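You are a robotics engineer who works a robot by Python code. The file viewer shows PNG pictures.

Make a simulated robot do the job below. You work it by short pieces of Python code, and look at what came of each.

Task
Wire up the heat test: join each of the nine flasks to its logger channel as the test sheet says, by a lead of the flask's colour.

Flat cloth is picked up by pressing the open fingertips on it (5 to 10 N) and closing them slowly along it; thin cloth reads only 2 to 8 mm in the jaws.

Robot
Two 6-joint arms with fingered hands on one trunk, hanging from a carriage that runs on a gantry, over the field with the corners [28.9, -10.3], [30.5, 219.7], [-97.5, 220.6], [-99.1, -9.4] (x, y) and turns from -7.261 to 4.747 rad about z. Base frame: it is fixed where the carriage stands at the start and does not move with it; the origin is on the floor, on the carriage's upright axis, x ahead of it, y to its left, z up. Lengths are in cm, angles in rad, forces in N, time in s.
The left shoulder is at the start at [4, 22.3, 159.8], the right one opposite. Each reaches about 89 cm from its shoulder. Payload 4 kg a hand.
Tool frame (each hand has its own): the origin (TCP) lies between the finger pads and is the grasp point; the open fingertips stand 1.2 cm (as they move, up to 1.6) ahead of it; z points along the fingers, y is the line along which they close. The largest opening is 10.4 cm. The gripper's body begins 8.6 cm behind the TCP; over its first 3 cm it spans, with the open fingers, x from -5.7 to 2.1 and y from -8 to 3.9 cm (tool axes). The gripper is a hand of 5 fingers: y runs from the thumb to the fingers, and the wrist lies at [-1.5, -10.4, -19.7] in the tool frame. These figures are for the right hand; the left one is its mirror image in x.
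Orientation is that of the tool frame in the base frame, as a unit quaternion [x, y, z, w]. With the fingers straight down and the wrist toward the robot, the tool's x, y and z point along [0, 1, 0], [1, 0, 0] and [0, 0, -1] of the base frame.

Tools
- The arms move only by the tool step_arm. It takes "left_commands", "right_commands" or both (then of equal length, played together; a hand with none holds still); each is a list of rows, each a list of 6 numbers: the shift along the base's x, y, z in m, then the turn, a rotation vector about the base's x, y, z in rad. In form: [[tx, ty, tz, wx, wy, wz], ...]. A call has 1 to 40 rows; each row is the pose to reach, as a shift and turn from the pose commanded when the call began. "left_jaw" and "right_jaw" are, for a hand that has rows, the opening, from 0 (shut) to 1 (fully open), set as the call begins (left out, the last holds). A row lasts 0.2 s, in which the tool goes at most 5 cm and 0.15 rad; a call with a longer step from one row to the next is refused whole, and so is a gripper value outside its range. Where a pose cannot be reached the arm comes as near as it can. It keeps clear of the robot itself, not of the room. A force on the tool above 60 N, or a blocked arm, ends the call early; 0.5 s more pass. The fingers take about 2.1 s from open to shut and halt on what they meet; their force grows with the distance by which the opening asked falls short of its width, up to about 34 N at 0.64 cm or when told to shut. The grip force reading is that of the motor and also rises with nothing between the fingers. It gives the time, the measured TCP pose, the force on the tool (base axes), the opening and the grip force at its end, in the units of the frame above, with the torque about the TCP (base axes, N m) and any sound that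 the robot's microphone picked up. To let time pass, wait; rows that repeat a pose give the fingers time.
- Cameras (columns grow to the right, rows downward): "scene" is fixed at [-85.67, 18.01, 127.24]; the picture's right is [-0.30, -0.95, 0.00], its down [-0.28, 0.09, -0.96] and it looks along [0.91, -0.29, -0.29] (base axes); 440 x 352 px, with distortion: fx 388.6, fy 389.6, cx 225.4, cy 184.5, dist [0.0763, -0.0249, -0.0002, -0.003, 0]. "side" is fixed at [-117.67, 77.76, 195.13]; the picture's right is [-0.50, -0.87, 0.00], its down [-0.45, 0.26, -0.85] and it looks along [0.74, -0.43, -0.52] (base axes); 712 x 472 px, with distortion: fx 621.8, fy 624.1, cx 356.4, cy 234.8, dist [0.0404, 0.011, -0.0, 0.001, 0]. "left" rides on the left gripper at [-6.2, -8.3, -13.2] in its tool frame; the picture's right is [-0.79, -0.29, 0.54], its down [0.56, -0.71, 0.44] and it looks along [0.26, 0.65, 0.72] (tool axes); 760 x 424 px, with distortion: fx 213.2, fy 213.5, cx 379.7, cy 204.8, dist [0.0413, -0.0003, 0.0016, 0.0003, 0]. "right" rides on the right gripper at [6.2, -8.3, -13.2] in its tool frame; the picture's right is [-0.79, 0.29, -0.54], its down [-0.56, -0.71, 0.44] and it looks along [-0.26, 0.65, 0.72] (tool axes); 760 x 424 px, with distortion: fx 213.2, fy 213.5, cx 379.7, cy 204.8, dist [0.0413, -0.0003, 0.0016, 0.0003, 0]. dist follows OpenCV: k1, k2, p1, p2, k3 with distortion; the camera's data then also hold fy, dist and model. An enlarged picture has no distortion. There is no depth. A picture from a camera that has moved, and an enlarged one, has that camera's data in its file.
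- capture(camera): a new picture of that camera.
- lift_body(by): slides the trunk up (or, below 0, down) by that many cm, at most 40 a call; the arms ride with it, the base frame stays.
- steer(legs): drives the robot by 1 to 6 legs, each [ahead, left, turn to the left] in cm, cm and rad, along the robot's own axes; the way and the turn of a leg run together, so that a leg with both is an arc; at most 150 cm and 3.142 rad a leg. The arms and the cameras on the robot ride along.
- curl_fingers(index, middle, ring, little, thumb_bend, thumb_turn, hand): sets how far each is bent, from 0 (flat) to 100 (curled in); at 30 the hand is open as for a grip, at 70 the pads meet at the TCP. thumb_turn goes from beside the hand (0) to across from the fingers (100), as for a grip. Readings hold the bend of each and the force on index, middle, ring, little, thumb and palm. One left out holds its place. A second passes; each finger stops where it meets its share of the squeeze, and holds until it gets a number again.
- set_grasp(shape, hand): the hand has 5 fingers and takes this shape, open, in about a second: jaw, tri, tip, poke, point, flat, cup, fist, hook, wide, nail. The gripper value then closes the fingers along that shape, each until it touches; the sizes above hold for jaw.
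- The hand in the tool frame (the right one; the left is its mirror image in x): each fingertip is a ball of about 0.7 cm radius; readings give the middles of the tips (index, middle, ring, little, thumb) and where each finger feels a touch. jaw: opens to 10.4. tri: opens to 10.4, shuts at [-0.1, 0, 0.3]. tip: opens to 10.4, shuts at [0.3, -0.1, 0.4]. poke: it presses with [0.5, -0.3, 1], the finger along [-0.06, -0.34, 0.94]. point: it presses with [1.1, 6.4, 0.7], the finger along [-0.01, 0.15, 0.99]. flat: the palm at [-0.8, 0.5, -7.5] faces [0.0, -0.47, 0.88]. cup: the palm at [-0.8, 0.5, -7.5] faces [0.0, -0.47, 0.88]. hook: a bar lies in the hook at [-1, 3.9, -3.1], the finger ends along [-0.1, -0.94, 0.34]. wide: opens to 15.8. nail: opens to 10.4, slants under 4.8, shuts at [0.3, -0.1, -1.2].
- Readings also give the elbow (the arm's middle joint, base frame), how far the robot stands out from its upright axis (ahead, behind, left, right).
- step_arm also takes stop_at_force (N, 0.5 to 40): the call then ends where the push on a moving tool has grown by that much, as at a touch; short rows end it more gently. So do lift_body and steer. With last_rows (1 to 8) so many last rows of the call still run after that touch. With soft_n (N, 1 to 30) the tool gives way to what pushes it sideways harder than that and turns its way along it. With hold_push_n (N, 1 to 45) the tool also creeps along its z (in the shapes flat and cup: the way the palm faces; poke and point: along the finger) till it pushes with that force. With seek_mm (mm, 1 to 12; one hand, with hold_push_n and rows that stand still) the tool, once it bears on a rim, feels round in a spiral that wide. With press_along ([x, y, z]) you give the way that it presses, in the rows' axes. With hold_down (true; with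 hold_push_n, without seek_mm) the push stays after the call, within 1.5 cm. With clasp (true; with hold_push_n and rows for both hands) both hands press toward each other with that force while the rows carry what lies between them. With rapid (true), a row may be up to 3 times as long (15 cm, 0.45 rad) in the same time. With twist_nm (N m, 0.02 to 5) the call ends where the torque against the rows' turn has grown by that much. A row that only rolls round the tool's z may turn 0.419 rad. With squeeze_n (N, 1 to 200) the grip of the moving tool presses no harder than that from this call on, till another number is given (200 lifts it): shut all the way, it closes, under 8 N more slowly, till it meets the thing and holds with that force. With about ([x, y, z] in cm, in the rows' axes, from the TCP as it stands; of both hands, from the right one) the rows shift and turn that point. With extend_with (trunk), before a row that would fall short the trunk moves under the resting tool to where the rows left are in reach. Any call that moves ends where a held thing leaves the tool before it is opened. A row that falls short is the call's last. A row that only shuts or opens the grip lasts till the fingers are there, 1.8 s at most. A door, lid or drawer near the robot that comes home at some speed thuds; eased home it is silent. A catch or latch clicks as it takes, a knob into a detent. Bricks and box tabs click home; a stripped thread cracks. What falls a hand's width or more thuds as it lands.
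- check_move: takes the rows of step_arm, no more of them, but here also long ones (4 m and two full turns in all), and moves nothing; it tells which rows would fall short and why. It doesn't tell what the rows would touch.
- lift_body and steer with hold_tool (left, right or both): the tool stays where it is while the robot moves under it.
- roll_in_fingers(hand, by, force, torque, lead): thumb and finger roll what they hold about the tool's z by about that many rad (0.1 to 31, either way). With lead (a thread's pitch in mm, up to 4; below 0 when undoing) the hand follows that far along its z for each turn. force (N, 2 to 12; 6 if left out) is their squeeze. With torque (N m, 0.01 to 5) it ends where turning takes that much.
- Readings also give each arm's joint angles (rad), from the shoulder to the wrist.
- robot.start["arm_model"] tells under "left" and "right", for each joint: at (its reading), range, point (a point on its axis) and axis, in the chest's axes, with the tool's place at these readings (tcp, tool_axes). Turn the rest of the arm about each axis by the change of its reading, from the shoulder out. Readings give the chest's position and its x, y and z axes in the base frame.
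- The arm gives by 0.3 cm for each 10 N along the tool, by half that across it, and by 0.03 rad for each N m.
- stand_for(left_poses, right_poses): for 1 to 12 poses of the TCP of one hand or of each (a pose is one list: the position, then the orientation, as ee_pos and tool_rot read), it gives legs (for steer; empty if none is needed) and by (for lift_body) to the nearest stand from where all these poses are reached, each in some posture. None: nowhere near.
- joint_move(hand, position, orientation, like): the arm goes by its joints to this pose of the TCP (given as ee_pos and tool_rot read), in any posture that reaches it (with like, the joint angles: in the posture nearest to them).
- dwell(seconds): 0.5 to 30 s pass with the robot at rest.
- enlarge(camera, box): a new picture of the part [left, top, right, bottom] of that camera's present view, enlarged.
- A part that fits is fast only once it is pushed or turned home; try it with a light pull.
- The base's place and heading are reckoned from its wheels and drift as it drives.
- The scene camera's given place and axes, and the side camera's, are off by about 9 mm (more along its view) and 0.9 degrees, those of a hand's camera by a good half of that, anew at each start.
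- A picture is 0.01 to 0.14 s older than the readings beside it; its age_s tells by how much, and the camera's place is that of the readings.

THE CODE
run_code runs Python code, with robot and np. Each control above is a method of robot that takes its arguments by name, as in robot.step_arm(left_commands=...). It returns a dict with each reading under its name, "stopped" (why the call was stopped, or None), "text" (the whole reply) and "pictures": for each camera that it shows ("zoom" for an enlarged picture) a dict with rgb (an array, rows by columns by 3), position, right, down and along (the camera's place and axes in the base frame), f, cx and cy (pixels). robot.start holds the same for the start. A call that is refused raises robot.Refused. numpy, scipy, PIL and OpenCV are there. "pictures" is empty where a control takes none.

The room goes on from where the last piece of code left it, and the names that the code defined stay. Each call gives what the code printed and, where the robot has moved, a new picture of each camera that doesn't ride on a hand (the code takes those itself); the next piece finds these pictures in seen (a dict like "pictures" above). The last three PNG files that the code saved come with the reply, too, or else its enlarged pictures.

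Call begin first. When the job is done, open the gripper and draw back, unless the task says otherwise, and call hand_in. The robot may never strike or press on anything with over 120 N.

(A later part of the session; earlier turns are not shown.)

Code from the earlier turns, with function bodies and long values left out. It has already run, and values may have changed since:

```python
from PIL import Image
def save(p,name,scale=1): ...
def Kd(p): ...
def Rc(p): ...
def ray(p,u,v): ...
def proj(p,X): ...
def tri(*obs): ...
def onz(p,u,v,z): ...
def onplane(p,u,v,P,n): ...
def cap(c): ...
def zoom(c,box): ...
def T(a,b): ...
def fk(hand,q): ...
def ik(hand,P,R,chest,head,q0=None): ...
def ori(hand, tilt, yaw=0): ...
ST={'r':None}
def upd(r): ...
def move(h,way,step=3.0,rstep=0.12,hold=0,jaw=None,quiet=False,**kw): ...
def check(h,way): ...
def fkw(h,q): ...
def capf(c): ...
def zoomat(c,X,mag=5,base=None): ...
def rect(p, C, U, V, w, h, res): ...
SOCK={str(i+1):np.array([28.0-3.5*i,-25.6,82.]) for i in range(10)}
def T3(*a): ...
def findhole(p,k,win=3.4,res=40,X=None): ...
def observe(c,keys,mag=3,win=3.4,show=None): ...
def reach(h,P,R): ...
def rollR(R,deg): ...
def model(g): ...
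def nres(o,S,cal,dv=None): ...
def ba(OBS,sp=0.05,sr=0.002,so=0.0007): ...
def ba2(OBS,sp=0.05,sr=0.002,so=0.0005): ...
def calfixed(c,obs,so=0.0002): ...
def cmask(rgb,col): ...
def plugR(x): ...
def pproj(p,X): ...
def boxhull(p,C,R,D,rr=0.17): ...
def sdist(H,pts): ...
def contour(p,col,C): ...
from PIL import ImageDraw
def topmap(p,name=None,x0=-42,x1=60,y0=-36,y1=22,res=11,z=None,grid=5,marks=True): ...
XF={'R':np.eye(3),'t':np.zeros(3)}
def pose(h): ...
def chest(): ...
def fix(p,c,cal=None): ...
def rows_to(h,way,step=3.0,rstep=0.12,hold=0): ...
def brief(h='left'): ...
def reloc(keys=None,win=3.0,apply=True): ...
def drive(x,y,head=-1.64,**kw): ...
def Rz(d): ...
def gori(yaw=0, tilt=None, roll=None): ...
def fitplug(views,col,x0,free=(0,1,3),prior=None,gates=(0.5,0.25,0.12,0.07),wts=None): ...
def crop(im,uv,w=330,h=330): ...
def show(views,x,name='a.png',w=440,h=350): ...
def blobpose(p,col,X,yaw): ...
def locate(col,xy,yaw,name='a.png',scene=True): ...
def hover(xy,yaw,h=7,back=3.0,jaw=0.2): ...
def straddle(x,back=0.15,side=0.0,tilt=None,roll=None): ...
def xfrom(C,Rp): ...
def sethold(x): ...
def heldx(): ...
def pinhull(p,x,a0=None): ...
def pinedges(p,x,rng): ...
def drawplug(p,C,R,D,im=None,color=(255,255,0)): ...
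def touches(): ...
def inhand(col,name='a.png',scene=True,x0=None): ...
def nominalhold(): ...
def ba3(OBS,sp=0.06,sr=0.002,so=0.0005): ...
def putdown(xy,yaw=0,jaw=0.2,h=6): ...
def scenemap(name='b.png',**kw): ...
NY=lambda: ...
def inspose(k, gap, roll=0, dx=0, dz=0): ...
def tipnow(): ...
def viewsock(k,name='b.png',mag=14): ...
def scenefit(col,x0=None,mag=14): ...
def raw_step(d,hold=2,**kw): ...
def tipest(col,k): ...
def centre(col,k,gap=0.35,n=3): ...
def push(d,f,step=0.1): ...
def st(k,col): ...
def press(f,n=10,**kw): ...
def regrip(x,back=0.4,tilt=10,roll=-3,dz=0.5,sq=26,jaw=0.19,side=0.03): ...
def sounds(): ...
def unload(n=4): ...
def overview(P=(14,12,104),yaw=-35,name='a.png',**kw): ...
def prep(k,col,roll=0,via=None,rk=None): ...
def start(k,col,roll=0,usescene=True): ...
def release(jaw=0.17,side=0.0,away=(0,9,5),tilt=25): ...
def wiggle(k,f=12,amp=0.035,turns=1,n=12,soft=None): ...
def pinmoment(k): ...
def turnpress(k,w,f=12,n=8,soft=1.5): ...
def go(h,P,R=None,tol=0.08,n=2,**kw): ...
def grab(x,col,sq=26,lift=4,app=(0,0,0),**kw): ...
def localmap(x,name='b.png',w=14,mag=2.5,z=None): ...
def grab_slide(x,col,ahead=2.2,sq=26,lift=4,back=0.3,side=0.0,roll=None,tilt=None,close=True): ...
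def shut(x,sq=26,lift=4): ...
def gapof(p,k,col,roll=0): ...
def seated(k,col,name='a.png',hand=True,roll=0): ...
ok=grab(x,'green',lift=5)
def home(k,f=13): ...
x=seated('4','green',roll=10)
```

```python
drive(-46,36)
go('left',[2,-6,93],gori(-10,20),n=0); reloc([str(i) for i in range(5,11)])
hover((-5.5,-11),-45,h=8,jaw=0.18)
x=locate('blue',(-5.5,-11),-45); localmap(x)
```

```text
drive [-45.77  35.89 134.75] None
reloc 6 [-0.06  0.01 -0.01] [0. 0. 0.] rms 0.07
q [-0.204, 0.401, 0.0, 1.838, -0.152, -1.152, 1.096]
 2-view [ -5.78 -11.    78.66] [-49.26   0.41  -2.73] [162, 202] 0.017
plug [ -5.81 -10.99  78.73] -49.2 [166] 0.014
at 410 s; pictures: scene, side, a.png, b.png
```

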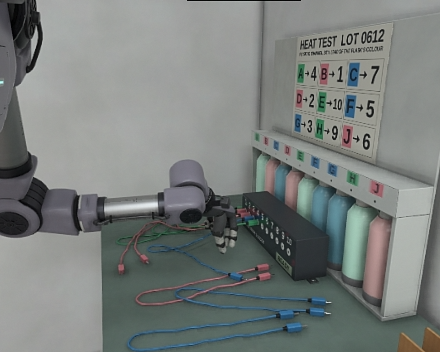

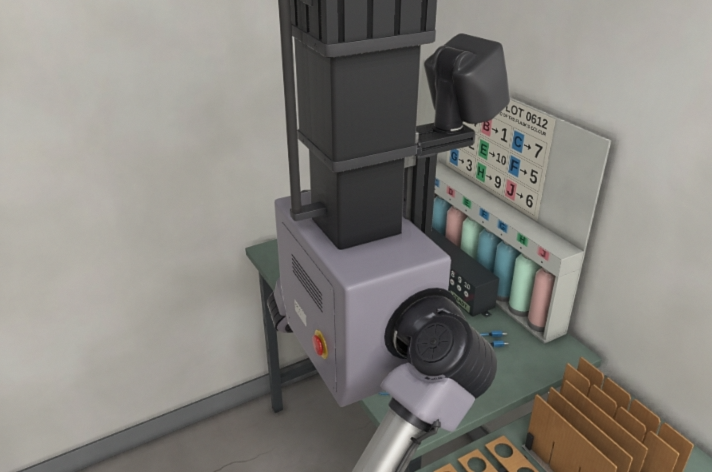

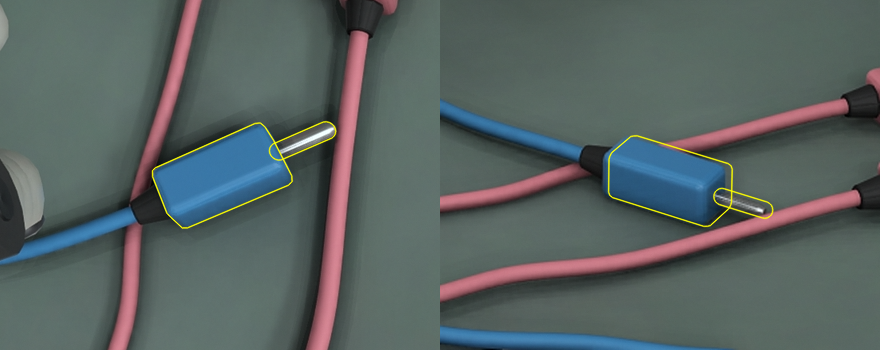

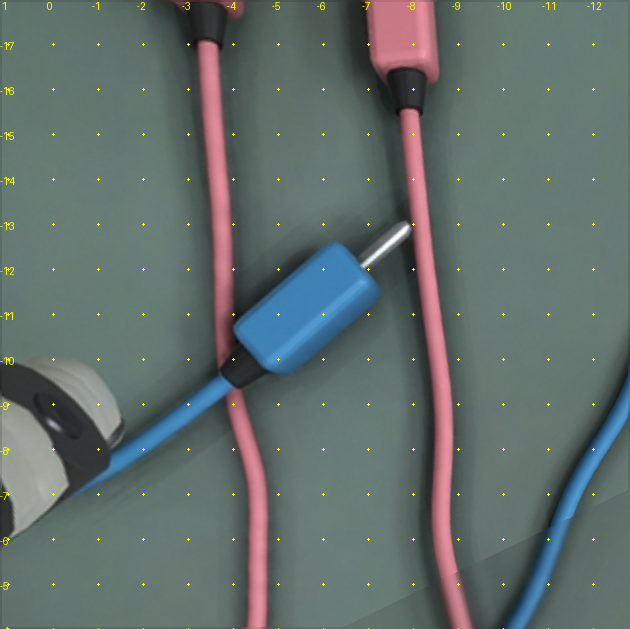

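```python
ok=grab(x,'blue',lift=4,back=-0.5,sq=18); print(ok)
save(zoomat('left',pose('left')[0],3),'a.png')
if ok:
    go('left',[-4,0,87],gori(-70),n=0,step=1.5); go('left',[-5,12,85],gori(-95),n=0,step=1.5); print(ST['r']['left_joint angles'])
save(zoom('scene',[60,170,300,352]),'c.png',2.3)
```

```text
touch at [ -6.11 -11.47  79.31] aim [ -6.23 -11.32] [-0.3, 0.1, 0.4] None
t 420.6 P [ -6.25 -11.54  83.43] F [0.0, 0.4, 0.7] w 0.34 ff [11.4, 7.0] 18.4 stop None
[[-0.65, 0.5, 0.35], [1.02, 0.49, 0.36], None, None, [0.05, -0.82, 0.38]] [ 0.56 -0.05  0.51]
True
Traceback (most recent call last):
  File "code64", line 5, in <module>
    go('left',[-4,0,87],gori(-70),n=0,step=1.5); go('left',[-5,12,85],gori(-95),n=0,step=1.5); print(ST['r']['left_joint angles'])
                                                 ~~^^^^^^^^^^^^^^^^^^^^^^^^^^^^^^^^^^^^^^^^^^
  File "code53", line 9, in go
    raise RuntimeError('move ended short: %s aim %s ang %.2f q %s %s'%(p,P,ang,r[h+'_joint angles'],r['stopped'] or r['text'].split('\n')[-1]))
RuntimeError: move ended short: [-4.59  8.06 85.57] aim [-5. 12. 85.] ang 0.15 q [-1.161, 1.248, 0.0, 1.906, -0.894, -0.365, 2.251] chest axes: [[-0.0635, -0.998, 0.0001], [0.998, -0.0635, 0.0002], [-0.0002, 0.0001, 1.0]]
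at 425 s; pictures: scene, side, a.png
```

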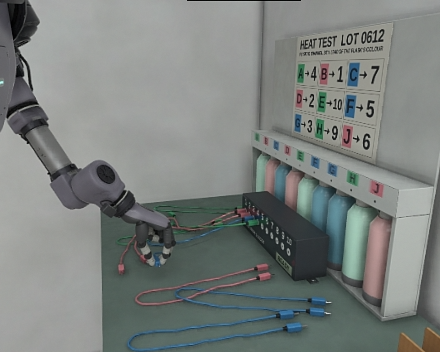

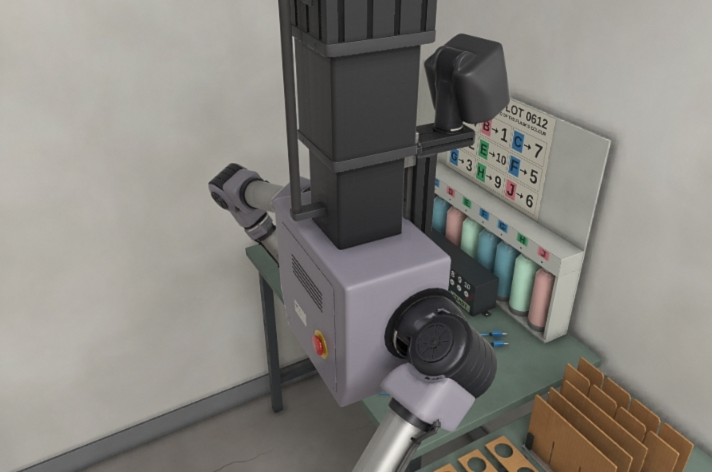

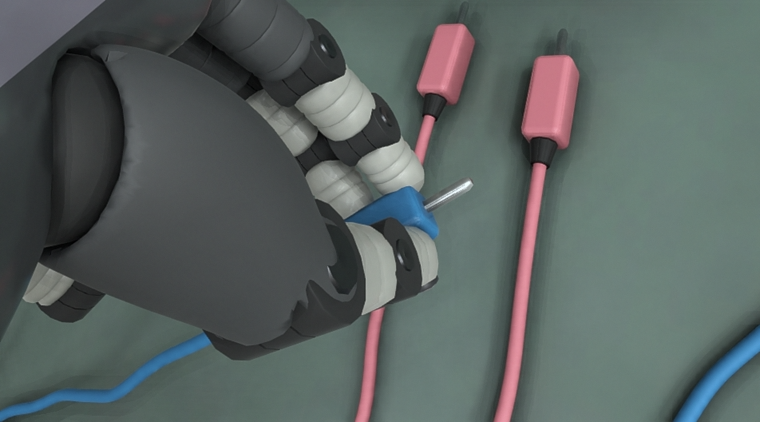

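```python
drive(-46,52,hold_tool='left'); brief(); print(ST['r']['left_joint angles'])
go('left',[-3,15,85],gori(-100),n=0,step=1.5); print(ST['r']['left_joint angles'])
putdown((-3,16),yaw=-100,jaw=0.19)
go('left',[0,4,96],gori(-30,10),n=0); scenemap('b.png',y1=30)
save(zoom('scene',[60,170,300,352]),'c.png',2.3)
```

```text
drive [-46.08  52.17 134.86] None
t 428.7 P [-4.84  7.98 85.58] F [0.9, 0.3, -0.6] w 0.43 ff [10.9, 7.8] 18.6 stop None
[-0.337, 0.686, 0.0, 1.88, 0.466, -0.785, 0.429]
[-0.663, 0.993, 0.0, 1.93, 0.682, -0.435, 0.356]
down at [-3.11 15.98 79.28] [-0.9, 0.2, 0.3]
t 438.1 P [-3.13 15.83 85.22] F [0.2, 0.0, -0.5] w 2.04 ff [0.1, 0.1] 0.0 stop None
at 441 s; pictures: scene, side, b.png, c.png
```

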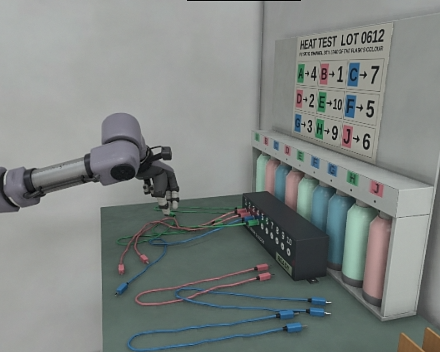

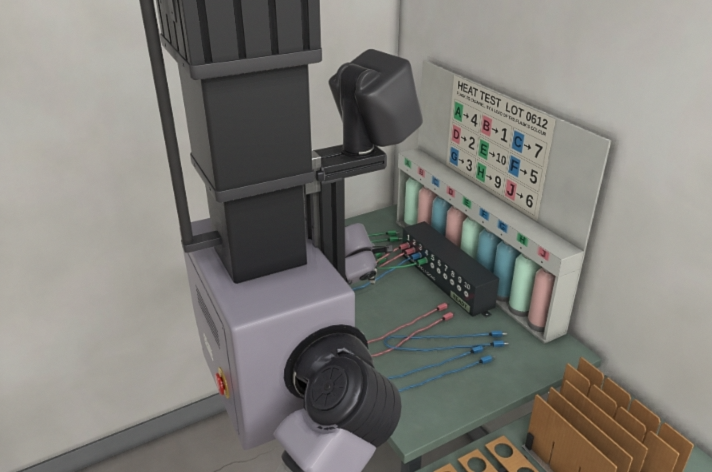

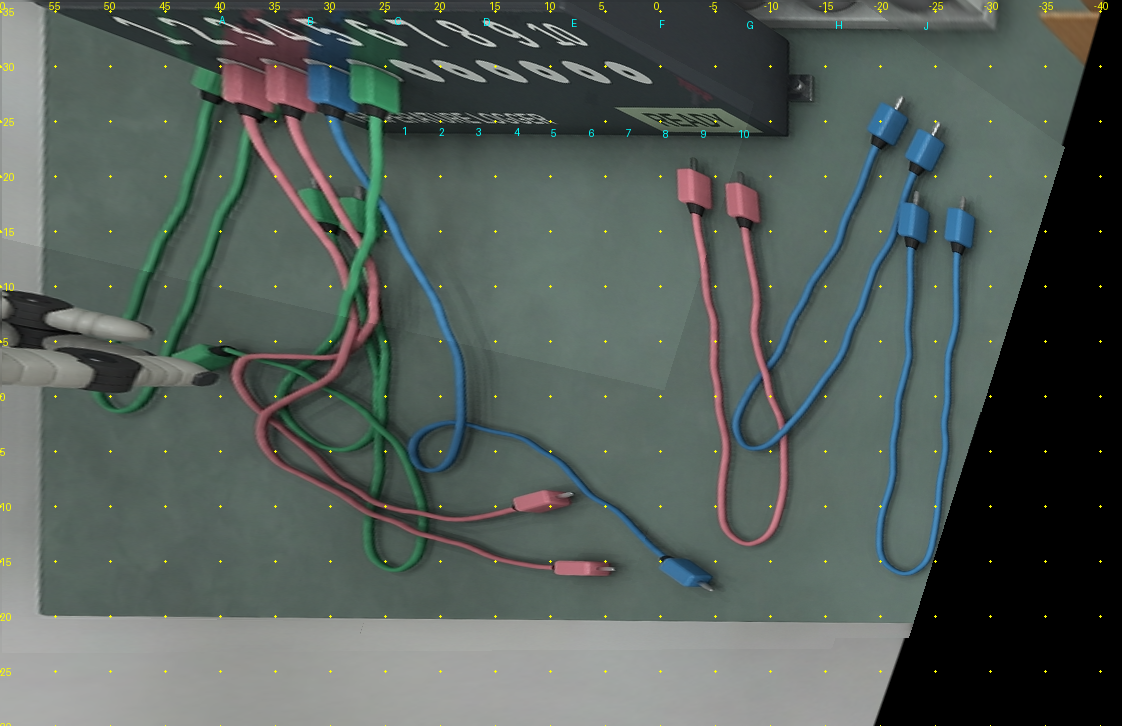

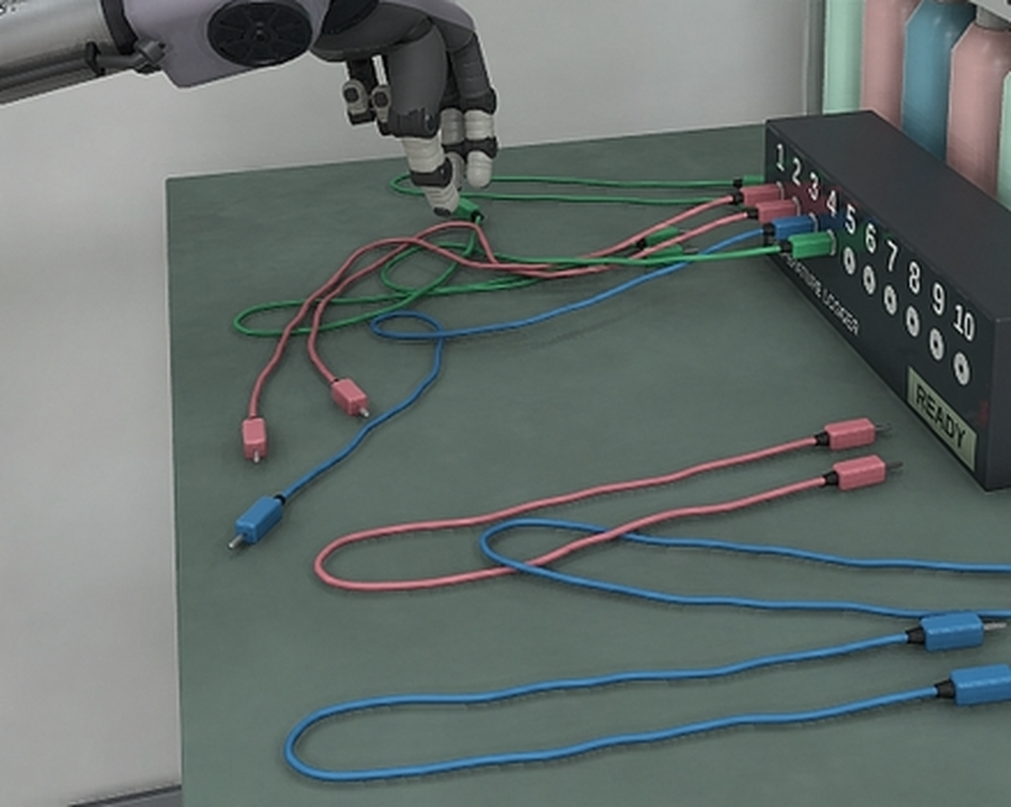

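```python
p=capf('right'); print(pose('right')[0],p['position'])
im,G=rect(p,[-100,60,0],[-1,0,0],[0,1,0],240,200,3.5)
I=Image.fromarray(im); d=ImageDraw.Draw(I)
for xx in range(-200,21,20):
    for yy in range(-40,161,20):
        u,v=(20-xx)*3.5,(yy+40)*3.5; d.ellipse([u-1,v-1,u+1,v+1],fill=(255,255,0))
        if xx%40==0 and yy%40==0: d.text((u,v),f'{xx},{yy}',fill=(255,255,0))
I.save('a.png'); save(p,'b.png')
```

```text
[-83.98  74.79  60.99] [-76.23  69.35  74.7 ]
at 441 s; pictures: a.png, b.png
```

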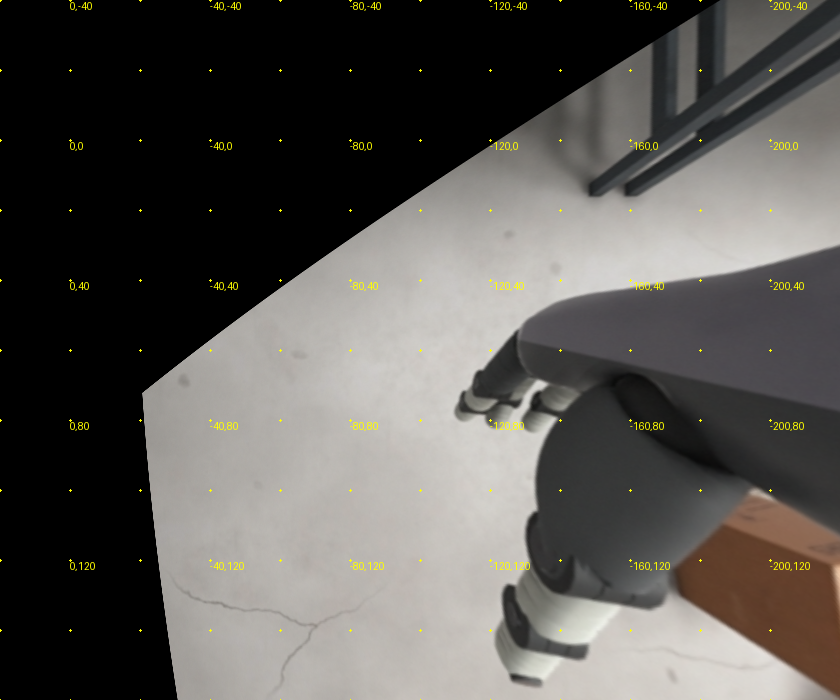

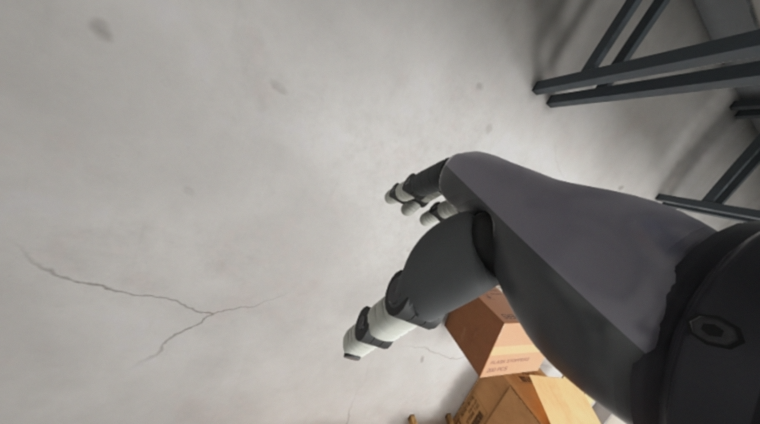

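```python
drive(-48,36)
go('left',[-2,-8,93],gori(-10,20),n=0); reloc([str(i) for i in range(5,11)])
hover((-7.6,-17.8),3,h=8,jaw=0.18)
x=locate('red',(-7.6,-17.8),3); localmap(x)
ok=grab(x,'red',lift=5,sq=20,roll=-5); print(ok)
if ok:
    go('left',[-9,-8,91],gori(-10),n=0,step=1.5); brief()
    drive(-60,54); brief(); print(ST['r']['left_joint angles'])
```

```text
drive [-47.88  36.35 134.7 ] None
reloc 6 [ 0.04  0.03 -0.04] [-0.  0.  0.] rms 0.12
q [0.26, 0.103, 0.0, 1.36, -0.607, -1.587, 1.674]
 2-view [ -7.66 -17.48  78.65] [ 4.94 -0.19 -2.04] [202, 289] 0.007
plug [ -7.71 -17.37  78.73] 4.7 [158] 0.011
touch at [ -7.82 -16.84  79.37] aim [ -7.78 -17.11] [0.2, -0.1, 1.4] [None, None, None, None, [0.22, -2.0, 1.19]]
t 455.1 P [ -7.87 -16.75  84.45] F [0.4, -0.4, -0.5] w 0.82 ff [9.7, 9.1] 18.8 stop None
[[-0.65, 0.6, 0.33], [1.01, 0.58, 0.24], None, None, [-0.02, -0.69, 0.36]] [-0.5  -0.05  0.65]
True
t 457.1 P [-9.   -7.98 90.99] F [0.3, -0.1, -0.8] w 0.82 ff [9.8, 9.0] 18.9 stop None
drive [-59.96  54.06 134.91] None
t 459.0 P [-21.41   9.52  90.99] F [0.0, 0.4, 0.1] w 0.82 ff [9.7, 9.2] 19.0 stop None
[0.01, 0.117, 0.0, 1.833, -0.569, -1.639, 1.403]
at 459 s; pictures: scene, side, a.png, b.png
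```

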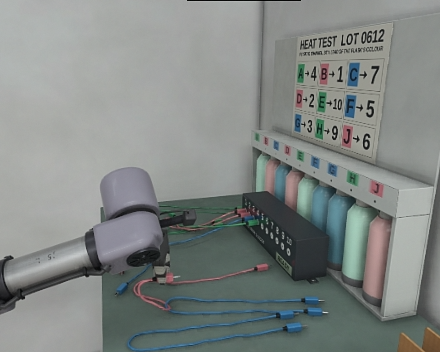

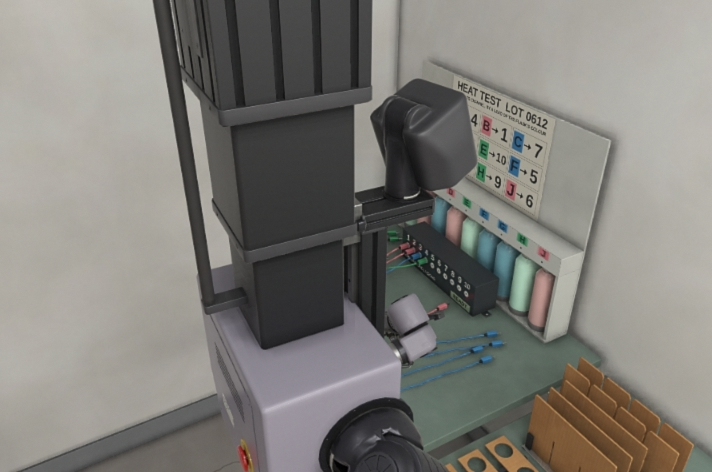

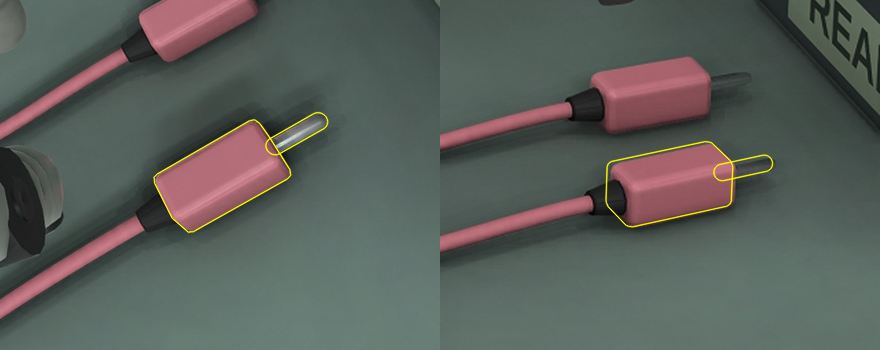

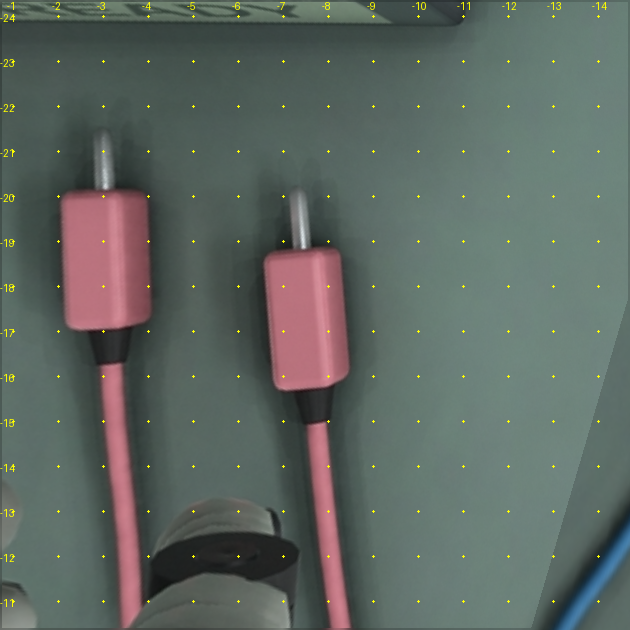

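```python
print(reach('left',[-33,14,79.4],gori(-80)))
go('left',[-28,14,87],gori(-55),n=0,step=1.5); go('left',[-33,14.5,84],gori(-80),n=0,step=1.5); print(ST['r']['left_joint angles'])
putdown((-33,14.5),yaw=-80,jaw=0.19)
go('left',[-24,4,94],gori(-30,10),n=0)
drive(-60,34)
go('left',[-16,-12,93],gori(-15,20),n=0); reloc([str(i) for i in range(5,11)]+['G','H','J'])
save(cap('left'),'c.png',1.4)
hover((-20.5,-24.7),-22,h=8,jaw=0.18)
x=locate('blue',(-20.5,-24.7),-22,scene=False); localmap(x)
```

```text
(array([-0.35,  0.07,  0.  ,  1.88, -0.05, -0.84,  0.34]), np.float64(0.0), np.float64(0.47))
[-0.379, 0.089, 0.0, 2.063, -0.038, -0.99, 0.344]
down at [-33.    14.38  79.35] [-0.6, -0.3, 0.2]
t 470.2 P [-32.9   14.33  85.31] F [0.8, -1.1, -0.2] w 2.07 ff [0.0, 0.0] 0.0 stop None
drive [-59.88  34.62 134.71] None
reloc 6 [0.08 0.04 0.03] [ 0. -0. -0.] rms 0.1
q [0.278, 0.157, 0.0, 1.332, -0.492, -1.295, 1.328]
plug [-19.69 -22.29  78.73] -16.9 [298] 0.011
at 478 s; pictures: scene, side, c.png, a.png, b.png
```

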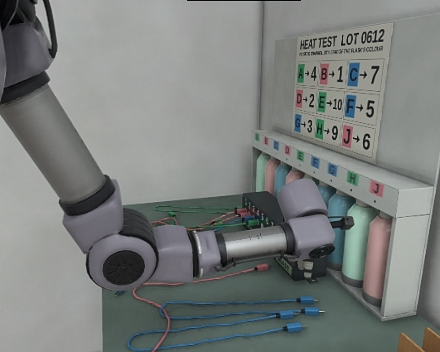

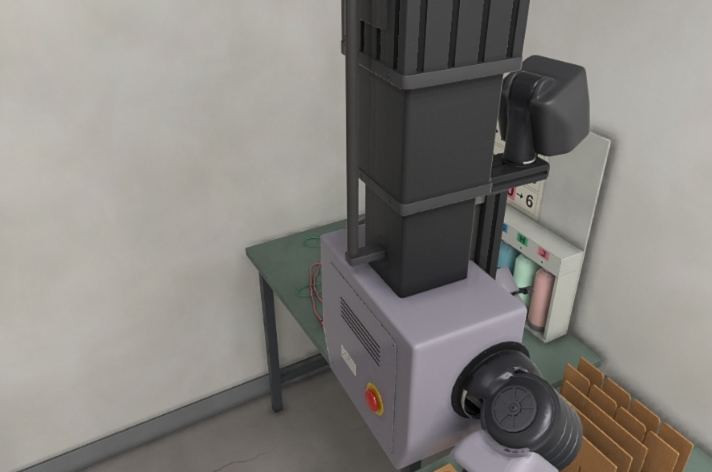

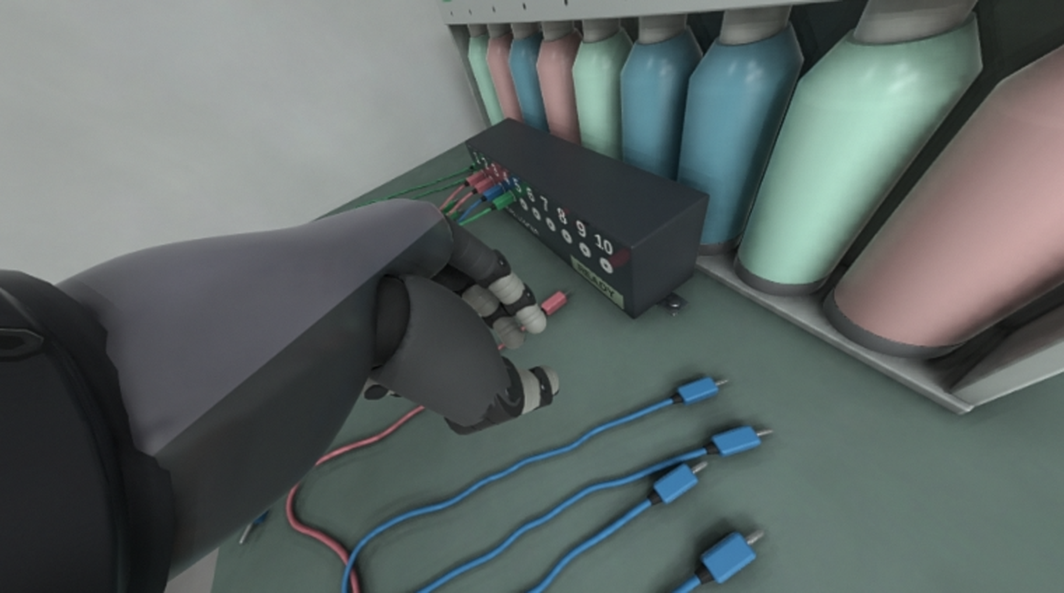

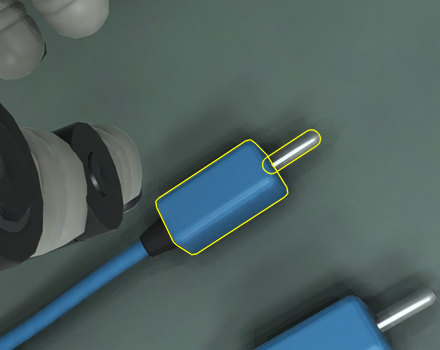

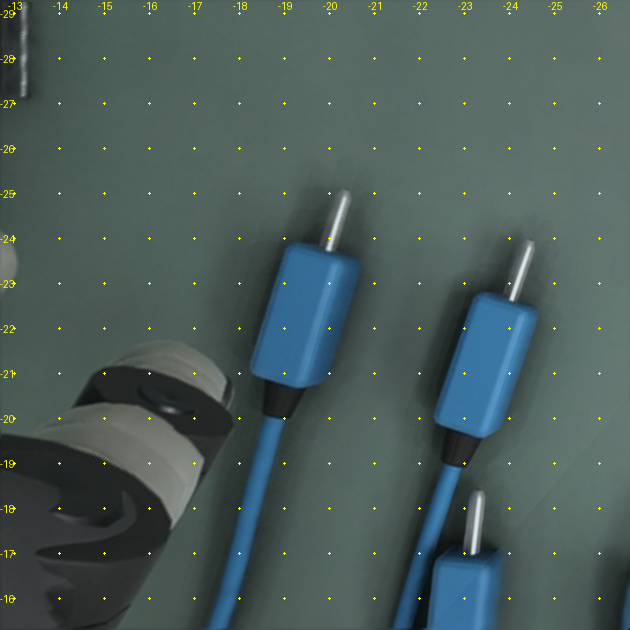

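```python
xB2a=x.copy()
go('left',[-14,4,97],gori(-20,0),n=0)
p=capf('left'); save(p,'a.png',1.4)
z=zoomat('left',[-12,6,78.4],2.5); save(z,'b.png',1.4)
go('left',[0,-4,98],gori(-20,10),n=0)
save(zoom('scene',[90,240,340,352]),'c.png',2.6)
```

```text
Traceback (most recent call last):
  File "code69", line 6, in <module>
    go('left',[0,-4,98],gori(-20,10),n=0)
    ~~^^^^^^^^^^^^^^^^^^^^^^^^^^^^^^^^^^^
  File "code53", line 9, in go
    raise RuntimeError('move ended short: %s aim %s ang %.2f q %s %s'%(p,P,ang,r[h+'_joint angles'],r['stopped'] or r['text'].split('\n')[-1]))
RuntimeError: move ended short: [-13.53   3.54  96.96] aim [ 0. -4. 98.] ang 0.17 q [-0.791, 1.182, 0.0, 2.403, 0.148, -1.651, 2.152] chest axes: [[-0.0677, -0.9977, 0.0001], [0.9977, -0.0677, 0.0004], [-0.0004, 0.0001, 1.0]]
at 481 s; pictures: scene, side, a.png, b.png
```

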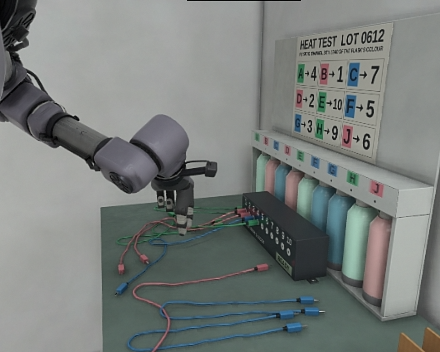

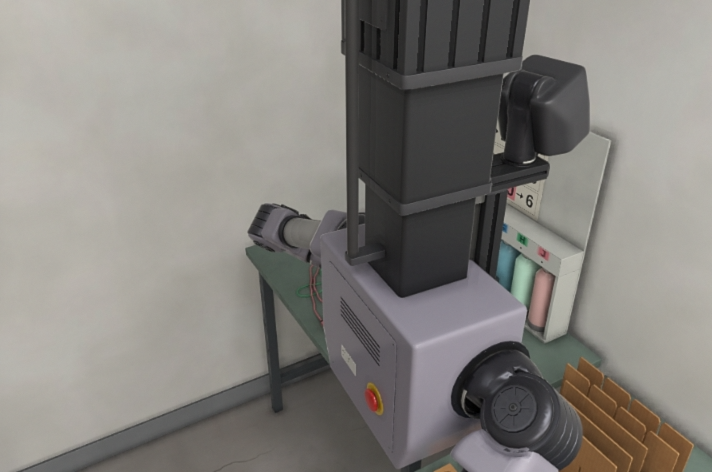

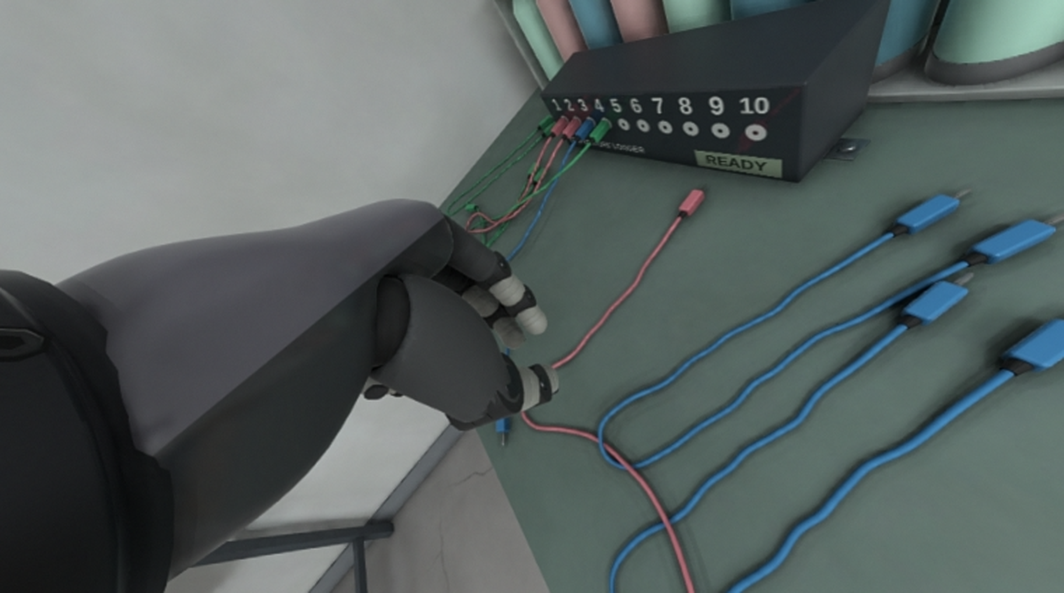

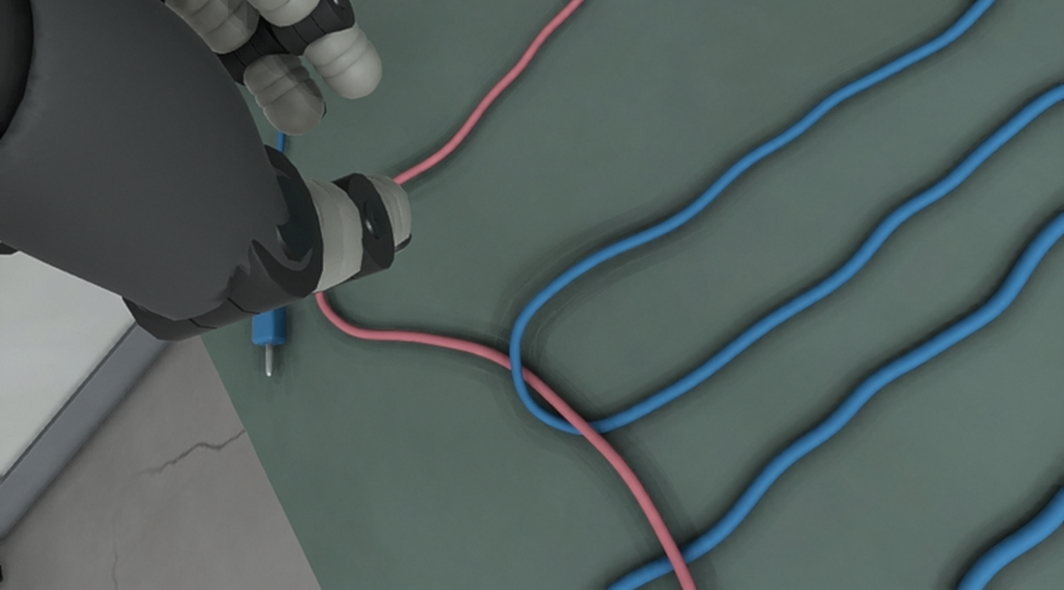

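```python
print(ST['r']['text'].split('\n')[-3:])
go('left',[-16,-4,93],gori(-20,5),n=0,step=1.5)
hover(xB2a[:2],-17,h=8,jaw=0.18)
x=locate('blue',xB2a[:2],-17,scene=False)
ok=grab(x,'blue',lift=5); print(ok)
if ok:
    go('left',[-17,-16,91],gori(-5),n=0,step=1.5); go('left',[-8,-14,92],gori(0),n=0,step=1.5); brief()
    drive(-44,35); brief()
    x=prep('5','blue',roll=10,via=[[9.6,-14.5,90]],rk=['5','6','7','8','9'])
save(zoom('scene',[60,170,300,352]),'c.png',2.3)
```

```text
['stands out: [32.4, 27.5, 62.2, 46.8]', 'chest position: [-59.91, 34.39, 134.76]', 'chest axes: [[-0.0677, -0.9977, 0.0001], [0.9977, -0.0677, 0.0004], [-0.0004, 0.0001, 1.0]]']
q [0.223, 0.161, 0.0, 1.395, -0.508, -1.361, 1.408]
plug [-19.63 -22.31  78.73] -16.8 [159] 0.009
touch at [-19.77 -22.05  79.42] aim [-19.67 -22.06] [0.7, -0.6, -0.5] [None, None, None, None, [0.57, -1.88, 1.17]]
t 494.3 P [-19.75 -22.16  84.51] F [-0.5, -0.1, -0.1] w 0.49 ff [13.5, 11.1] 24.7 stop None
[[-0.62, 0.59, 0.34], [0.93, 0.56, 0.27], None, None, [0.18, -0.7, 0.34]] [-0.2  -0.05  0.65]
True
t 497.8 P [ -7.9  -14.02  91.97] F [-0.4, -1.3, -0.1] w 0.5 ff [15.0, 9.6] 24.6 stop None
drive [-44.26  34.98 134.97] None
t 499.5 P [  7.83 -13.5   92.06] F [0.2, 0.2, -0.5] w 0.5 ff [14.9, 10.0] 24.9 stop None
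t 501.5 P [  9.52 -14.7   85.1 ] F [-0.1, 0.6, -0.1] w 0.5 ff [14.8, 10.0] 24.7 stop None
reloc 4 [-0.02 -0.11  0.03] [-0. -0. -0.] rms 0.15
held C [-0.05  0.    0.89] tip [-2.91 -0.01  1.21] ypr [-2.   0.1 15.9] scene off [ 0.06 -0.12  0.15] [87, 110, 21, 10] 0.01
at 501 s; pictures: scene, side, a.png, c.png
```

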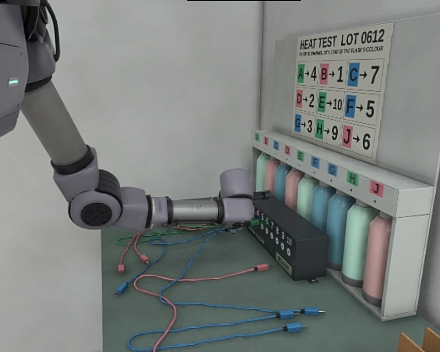

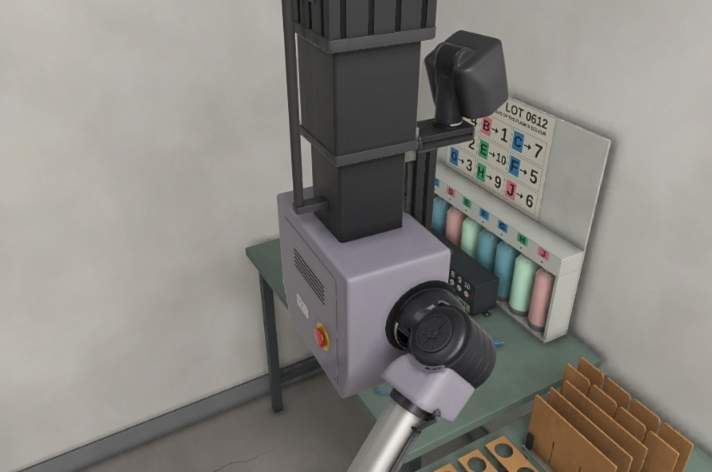

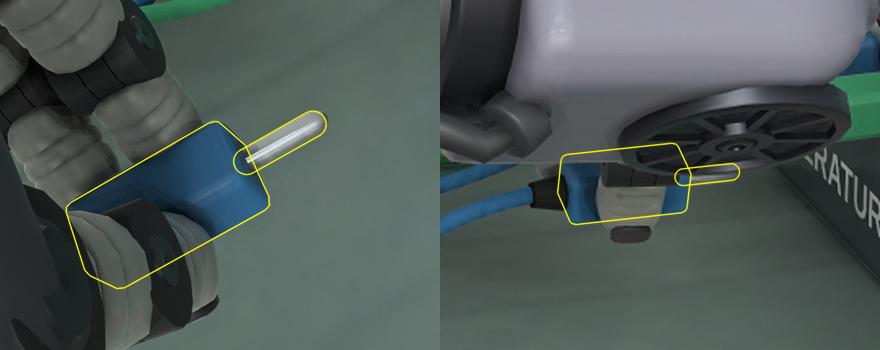

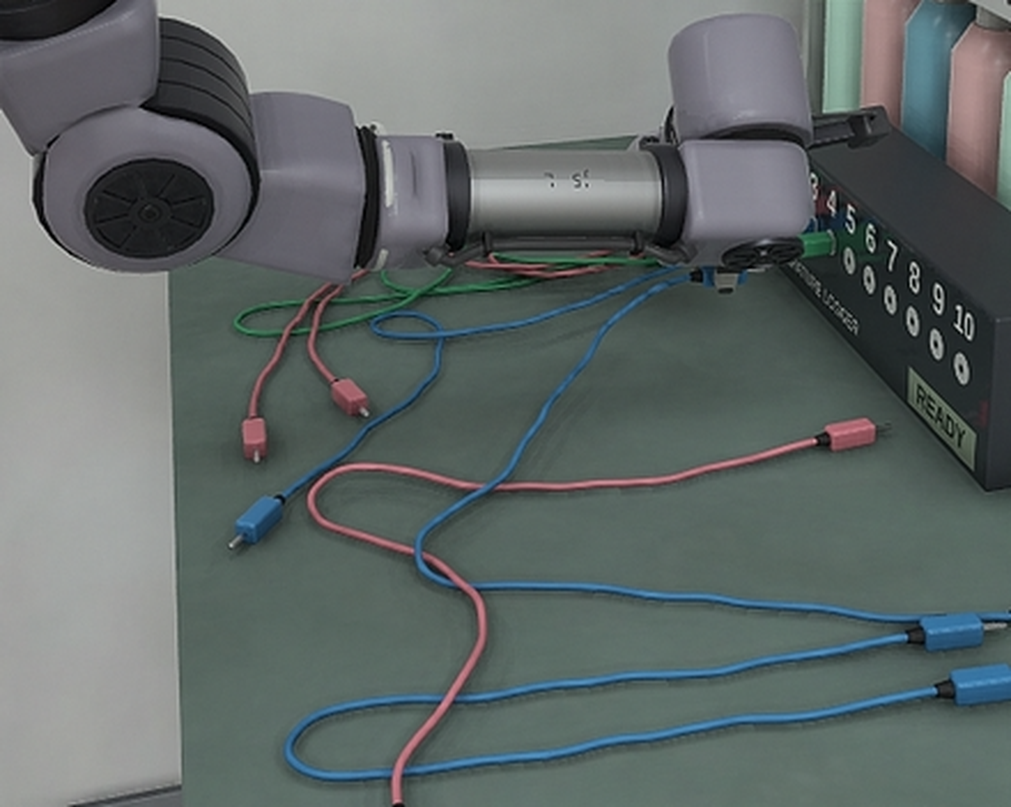

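```python
def seek(k,mm=4,f=6):
    r=press(f,n=10,seek_mm=mm); print(' seek',tipnow()-SOCK[k],r['left_force'],r['stopped'],[l for l in r['text'].split('\n') if 'seek' in l or 'felt' in l or 'sank' in l or 'sink' in l],sounds())
    return (tipnow()-SOCK[k])[1]<-0.4
def insert(k,col,roll=0,usescene=True):
    ok=start(k,col,roll,usescene)
    if not ok: ok=seek(k)
    if not ok: viewsock(k,'a.png'); return False
    sn=home(k); print('snap',sn); return sn
sn=insert('5','blue',roll=13)
x=seated('5','blue',hand=False,roll=10,name='b.png')
```

```text
tip-socket [0.05 0.51 0.09] scene-read [0.11 0.24]
started: tip [-0.08  0.01 -0.28] [ 0.   -0.09 -0.01] F [0.1, 2.6, 0.2] stop
 seek [-0.08 -0.83 -0.2 ] [3.1, 3.1, -1.2] None [] []
 turn [0.3 0.  1.4] tip [ 0.04 -1.29 -0.4 ] [2.3, 8.0, 1.2] M [-0.05 -0.01 -0.02] [ 1.3 -1.2 13.1] [16.7, 10.7] [] None
 turn [-0.9 -0.  -0.5] tip [ 0.09 -1.48 -0.31] [1.0, 13.5, 1.6] M [-0.07 -0.02  0.02] [ 0.9 -0.7 13. ] [14.6, 12.6] ['heard: snap'] None
 turn [0. 0. 0.] tip [ 0.06 -1.66 -0.31] [0.4, 12.2, 1.0] M [-0.06  0.03  0.07] [ 1.1 -0.7 13. ] [14.8, 12.6] [] None
snap True
5 gap -0.06 roll -0.8 132
at 530 s; pictures: scene, side, b.png
```

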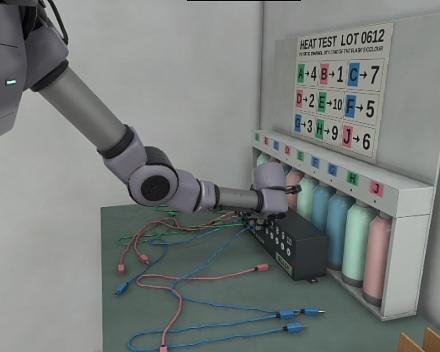

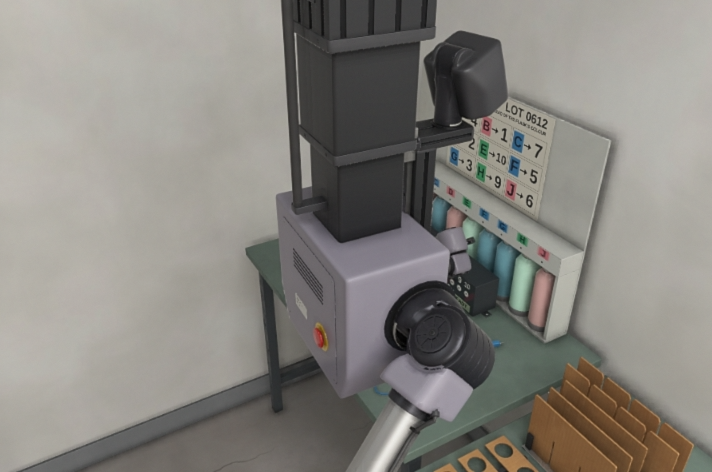

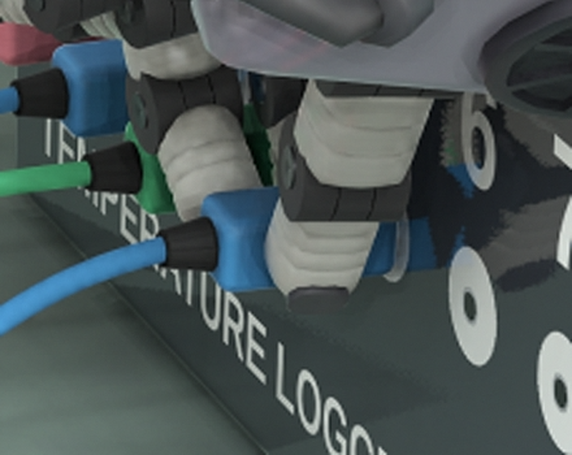

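```python
release(jaw=0.16,side=-0.1)
x=seated('5','blue',roll=5,name='b.png')
go('left',[-1,-13,90],gori(5),n=0)
hover((-3,-18.8),5,h=8,jaw=0.18)
x=locate('red',(-3,-18.8),5,scene=False)
ok=grab(x,'red',lift=5); print(ok)
if ok:
    x=prep('6','red',roll=10,via=[[2,-15,87]],rk=['6','7','8','9','10'])
save(zoom('scene',[60,170,300,352]),'c.png',2.3)
```

```text
unload [ 0.44 12.2   1.  ] -> [2.12, 6.69, -0.59]
  unload [ 2.14  6.68 -0.59] -> [1.08, 3.11, 1.2]
  unload [1.09 3.11 1.2 ] -> [1.94, -0.31, -0.34]
 light pull [2.4, -2.2, -1.5] True []
  unload [ 2.39 -2.21 -1.5 ] -> [0.79, 0.13, -0.15]
t 537.2 P [  9.43 -22.42  84.9 ] F [-0.7, -0.1, 0.3] w 1.77 ff [0.0, 0.0] 0.0 stop None
5 gap -0.06 roll 1.8 153
q [0.255, 0.126, 0.0, 1.365, -0.576, -1.611, 1.696]
plug [ -3.29 -18.87  78.73] 4.7 [162] 0.009
touch at [ -3.09 -18.5   79.22] aim [ -3.29 -18.54] [1.0, -0.1, 0.5] None
t 551.6 P [ -3.14 -18.56  84.19] F [-0.5, -0.4, 0.3] w 0.72 ff [13.1, 12.1] 25.1 stop None
[[-0.71, 0.75, 0.32], [0.95, 0.54, 0.35], None, None, [0.03, -0.74, 0.33]] [-0.27 -0.05  0.51]
True
t 554.4 P [  6.16 -14.56  84.82] F [-0.1, -0.8, -0.7] w 0.68 ff [12.9, 11.2] 24.2 stop None
reloc 4 [-0.04  0.09  0.02] [ 0. -0.  0.] rms 0.24
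held C [-0.34  0.01  0.48] tip [-3.18  0.25  0.83] ypr [ 4.  -0.1 17. ] scene off [-0.01  0.03  0.02] [92, 90, 19, 8] 0.011
at 554 s; pictures: scene, side, b.png, a.png, c.png
```

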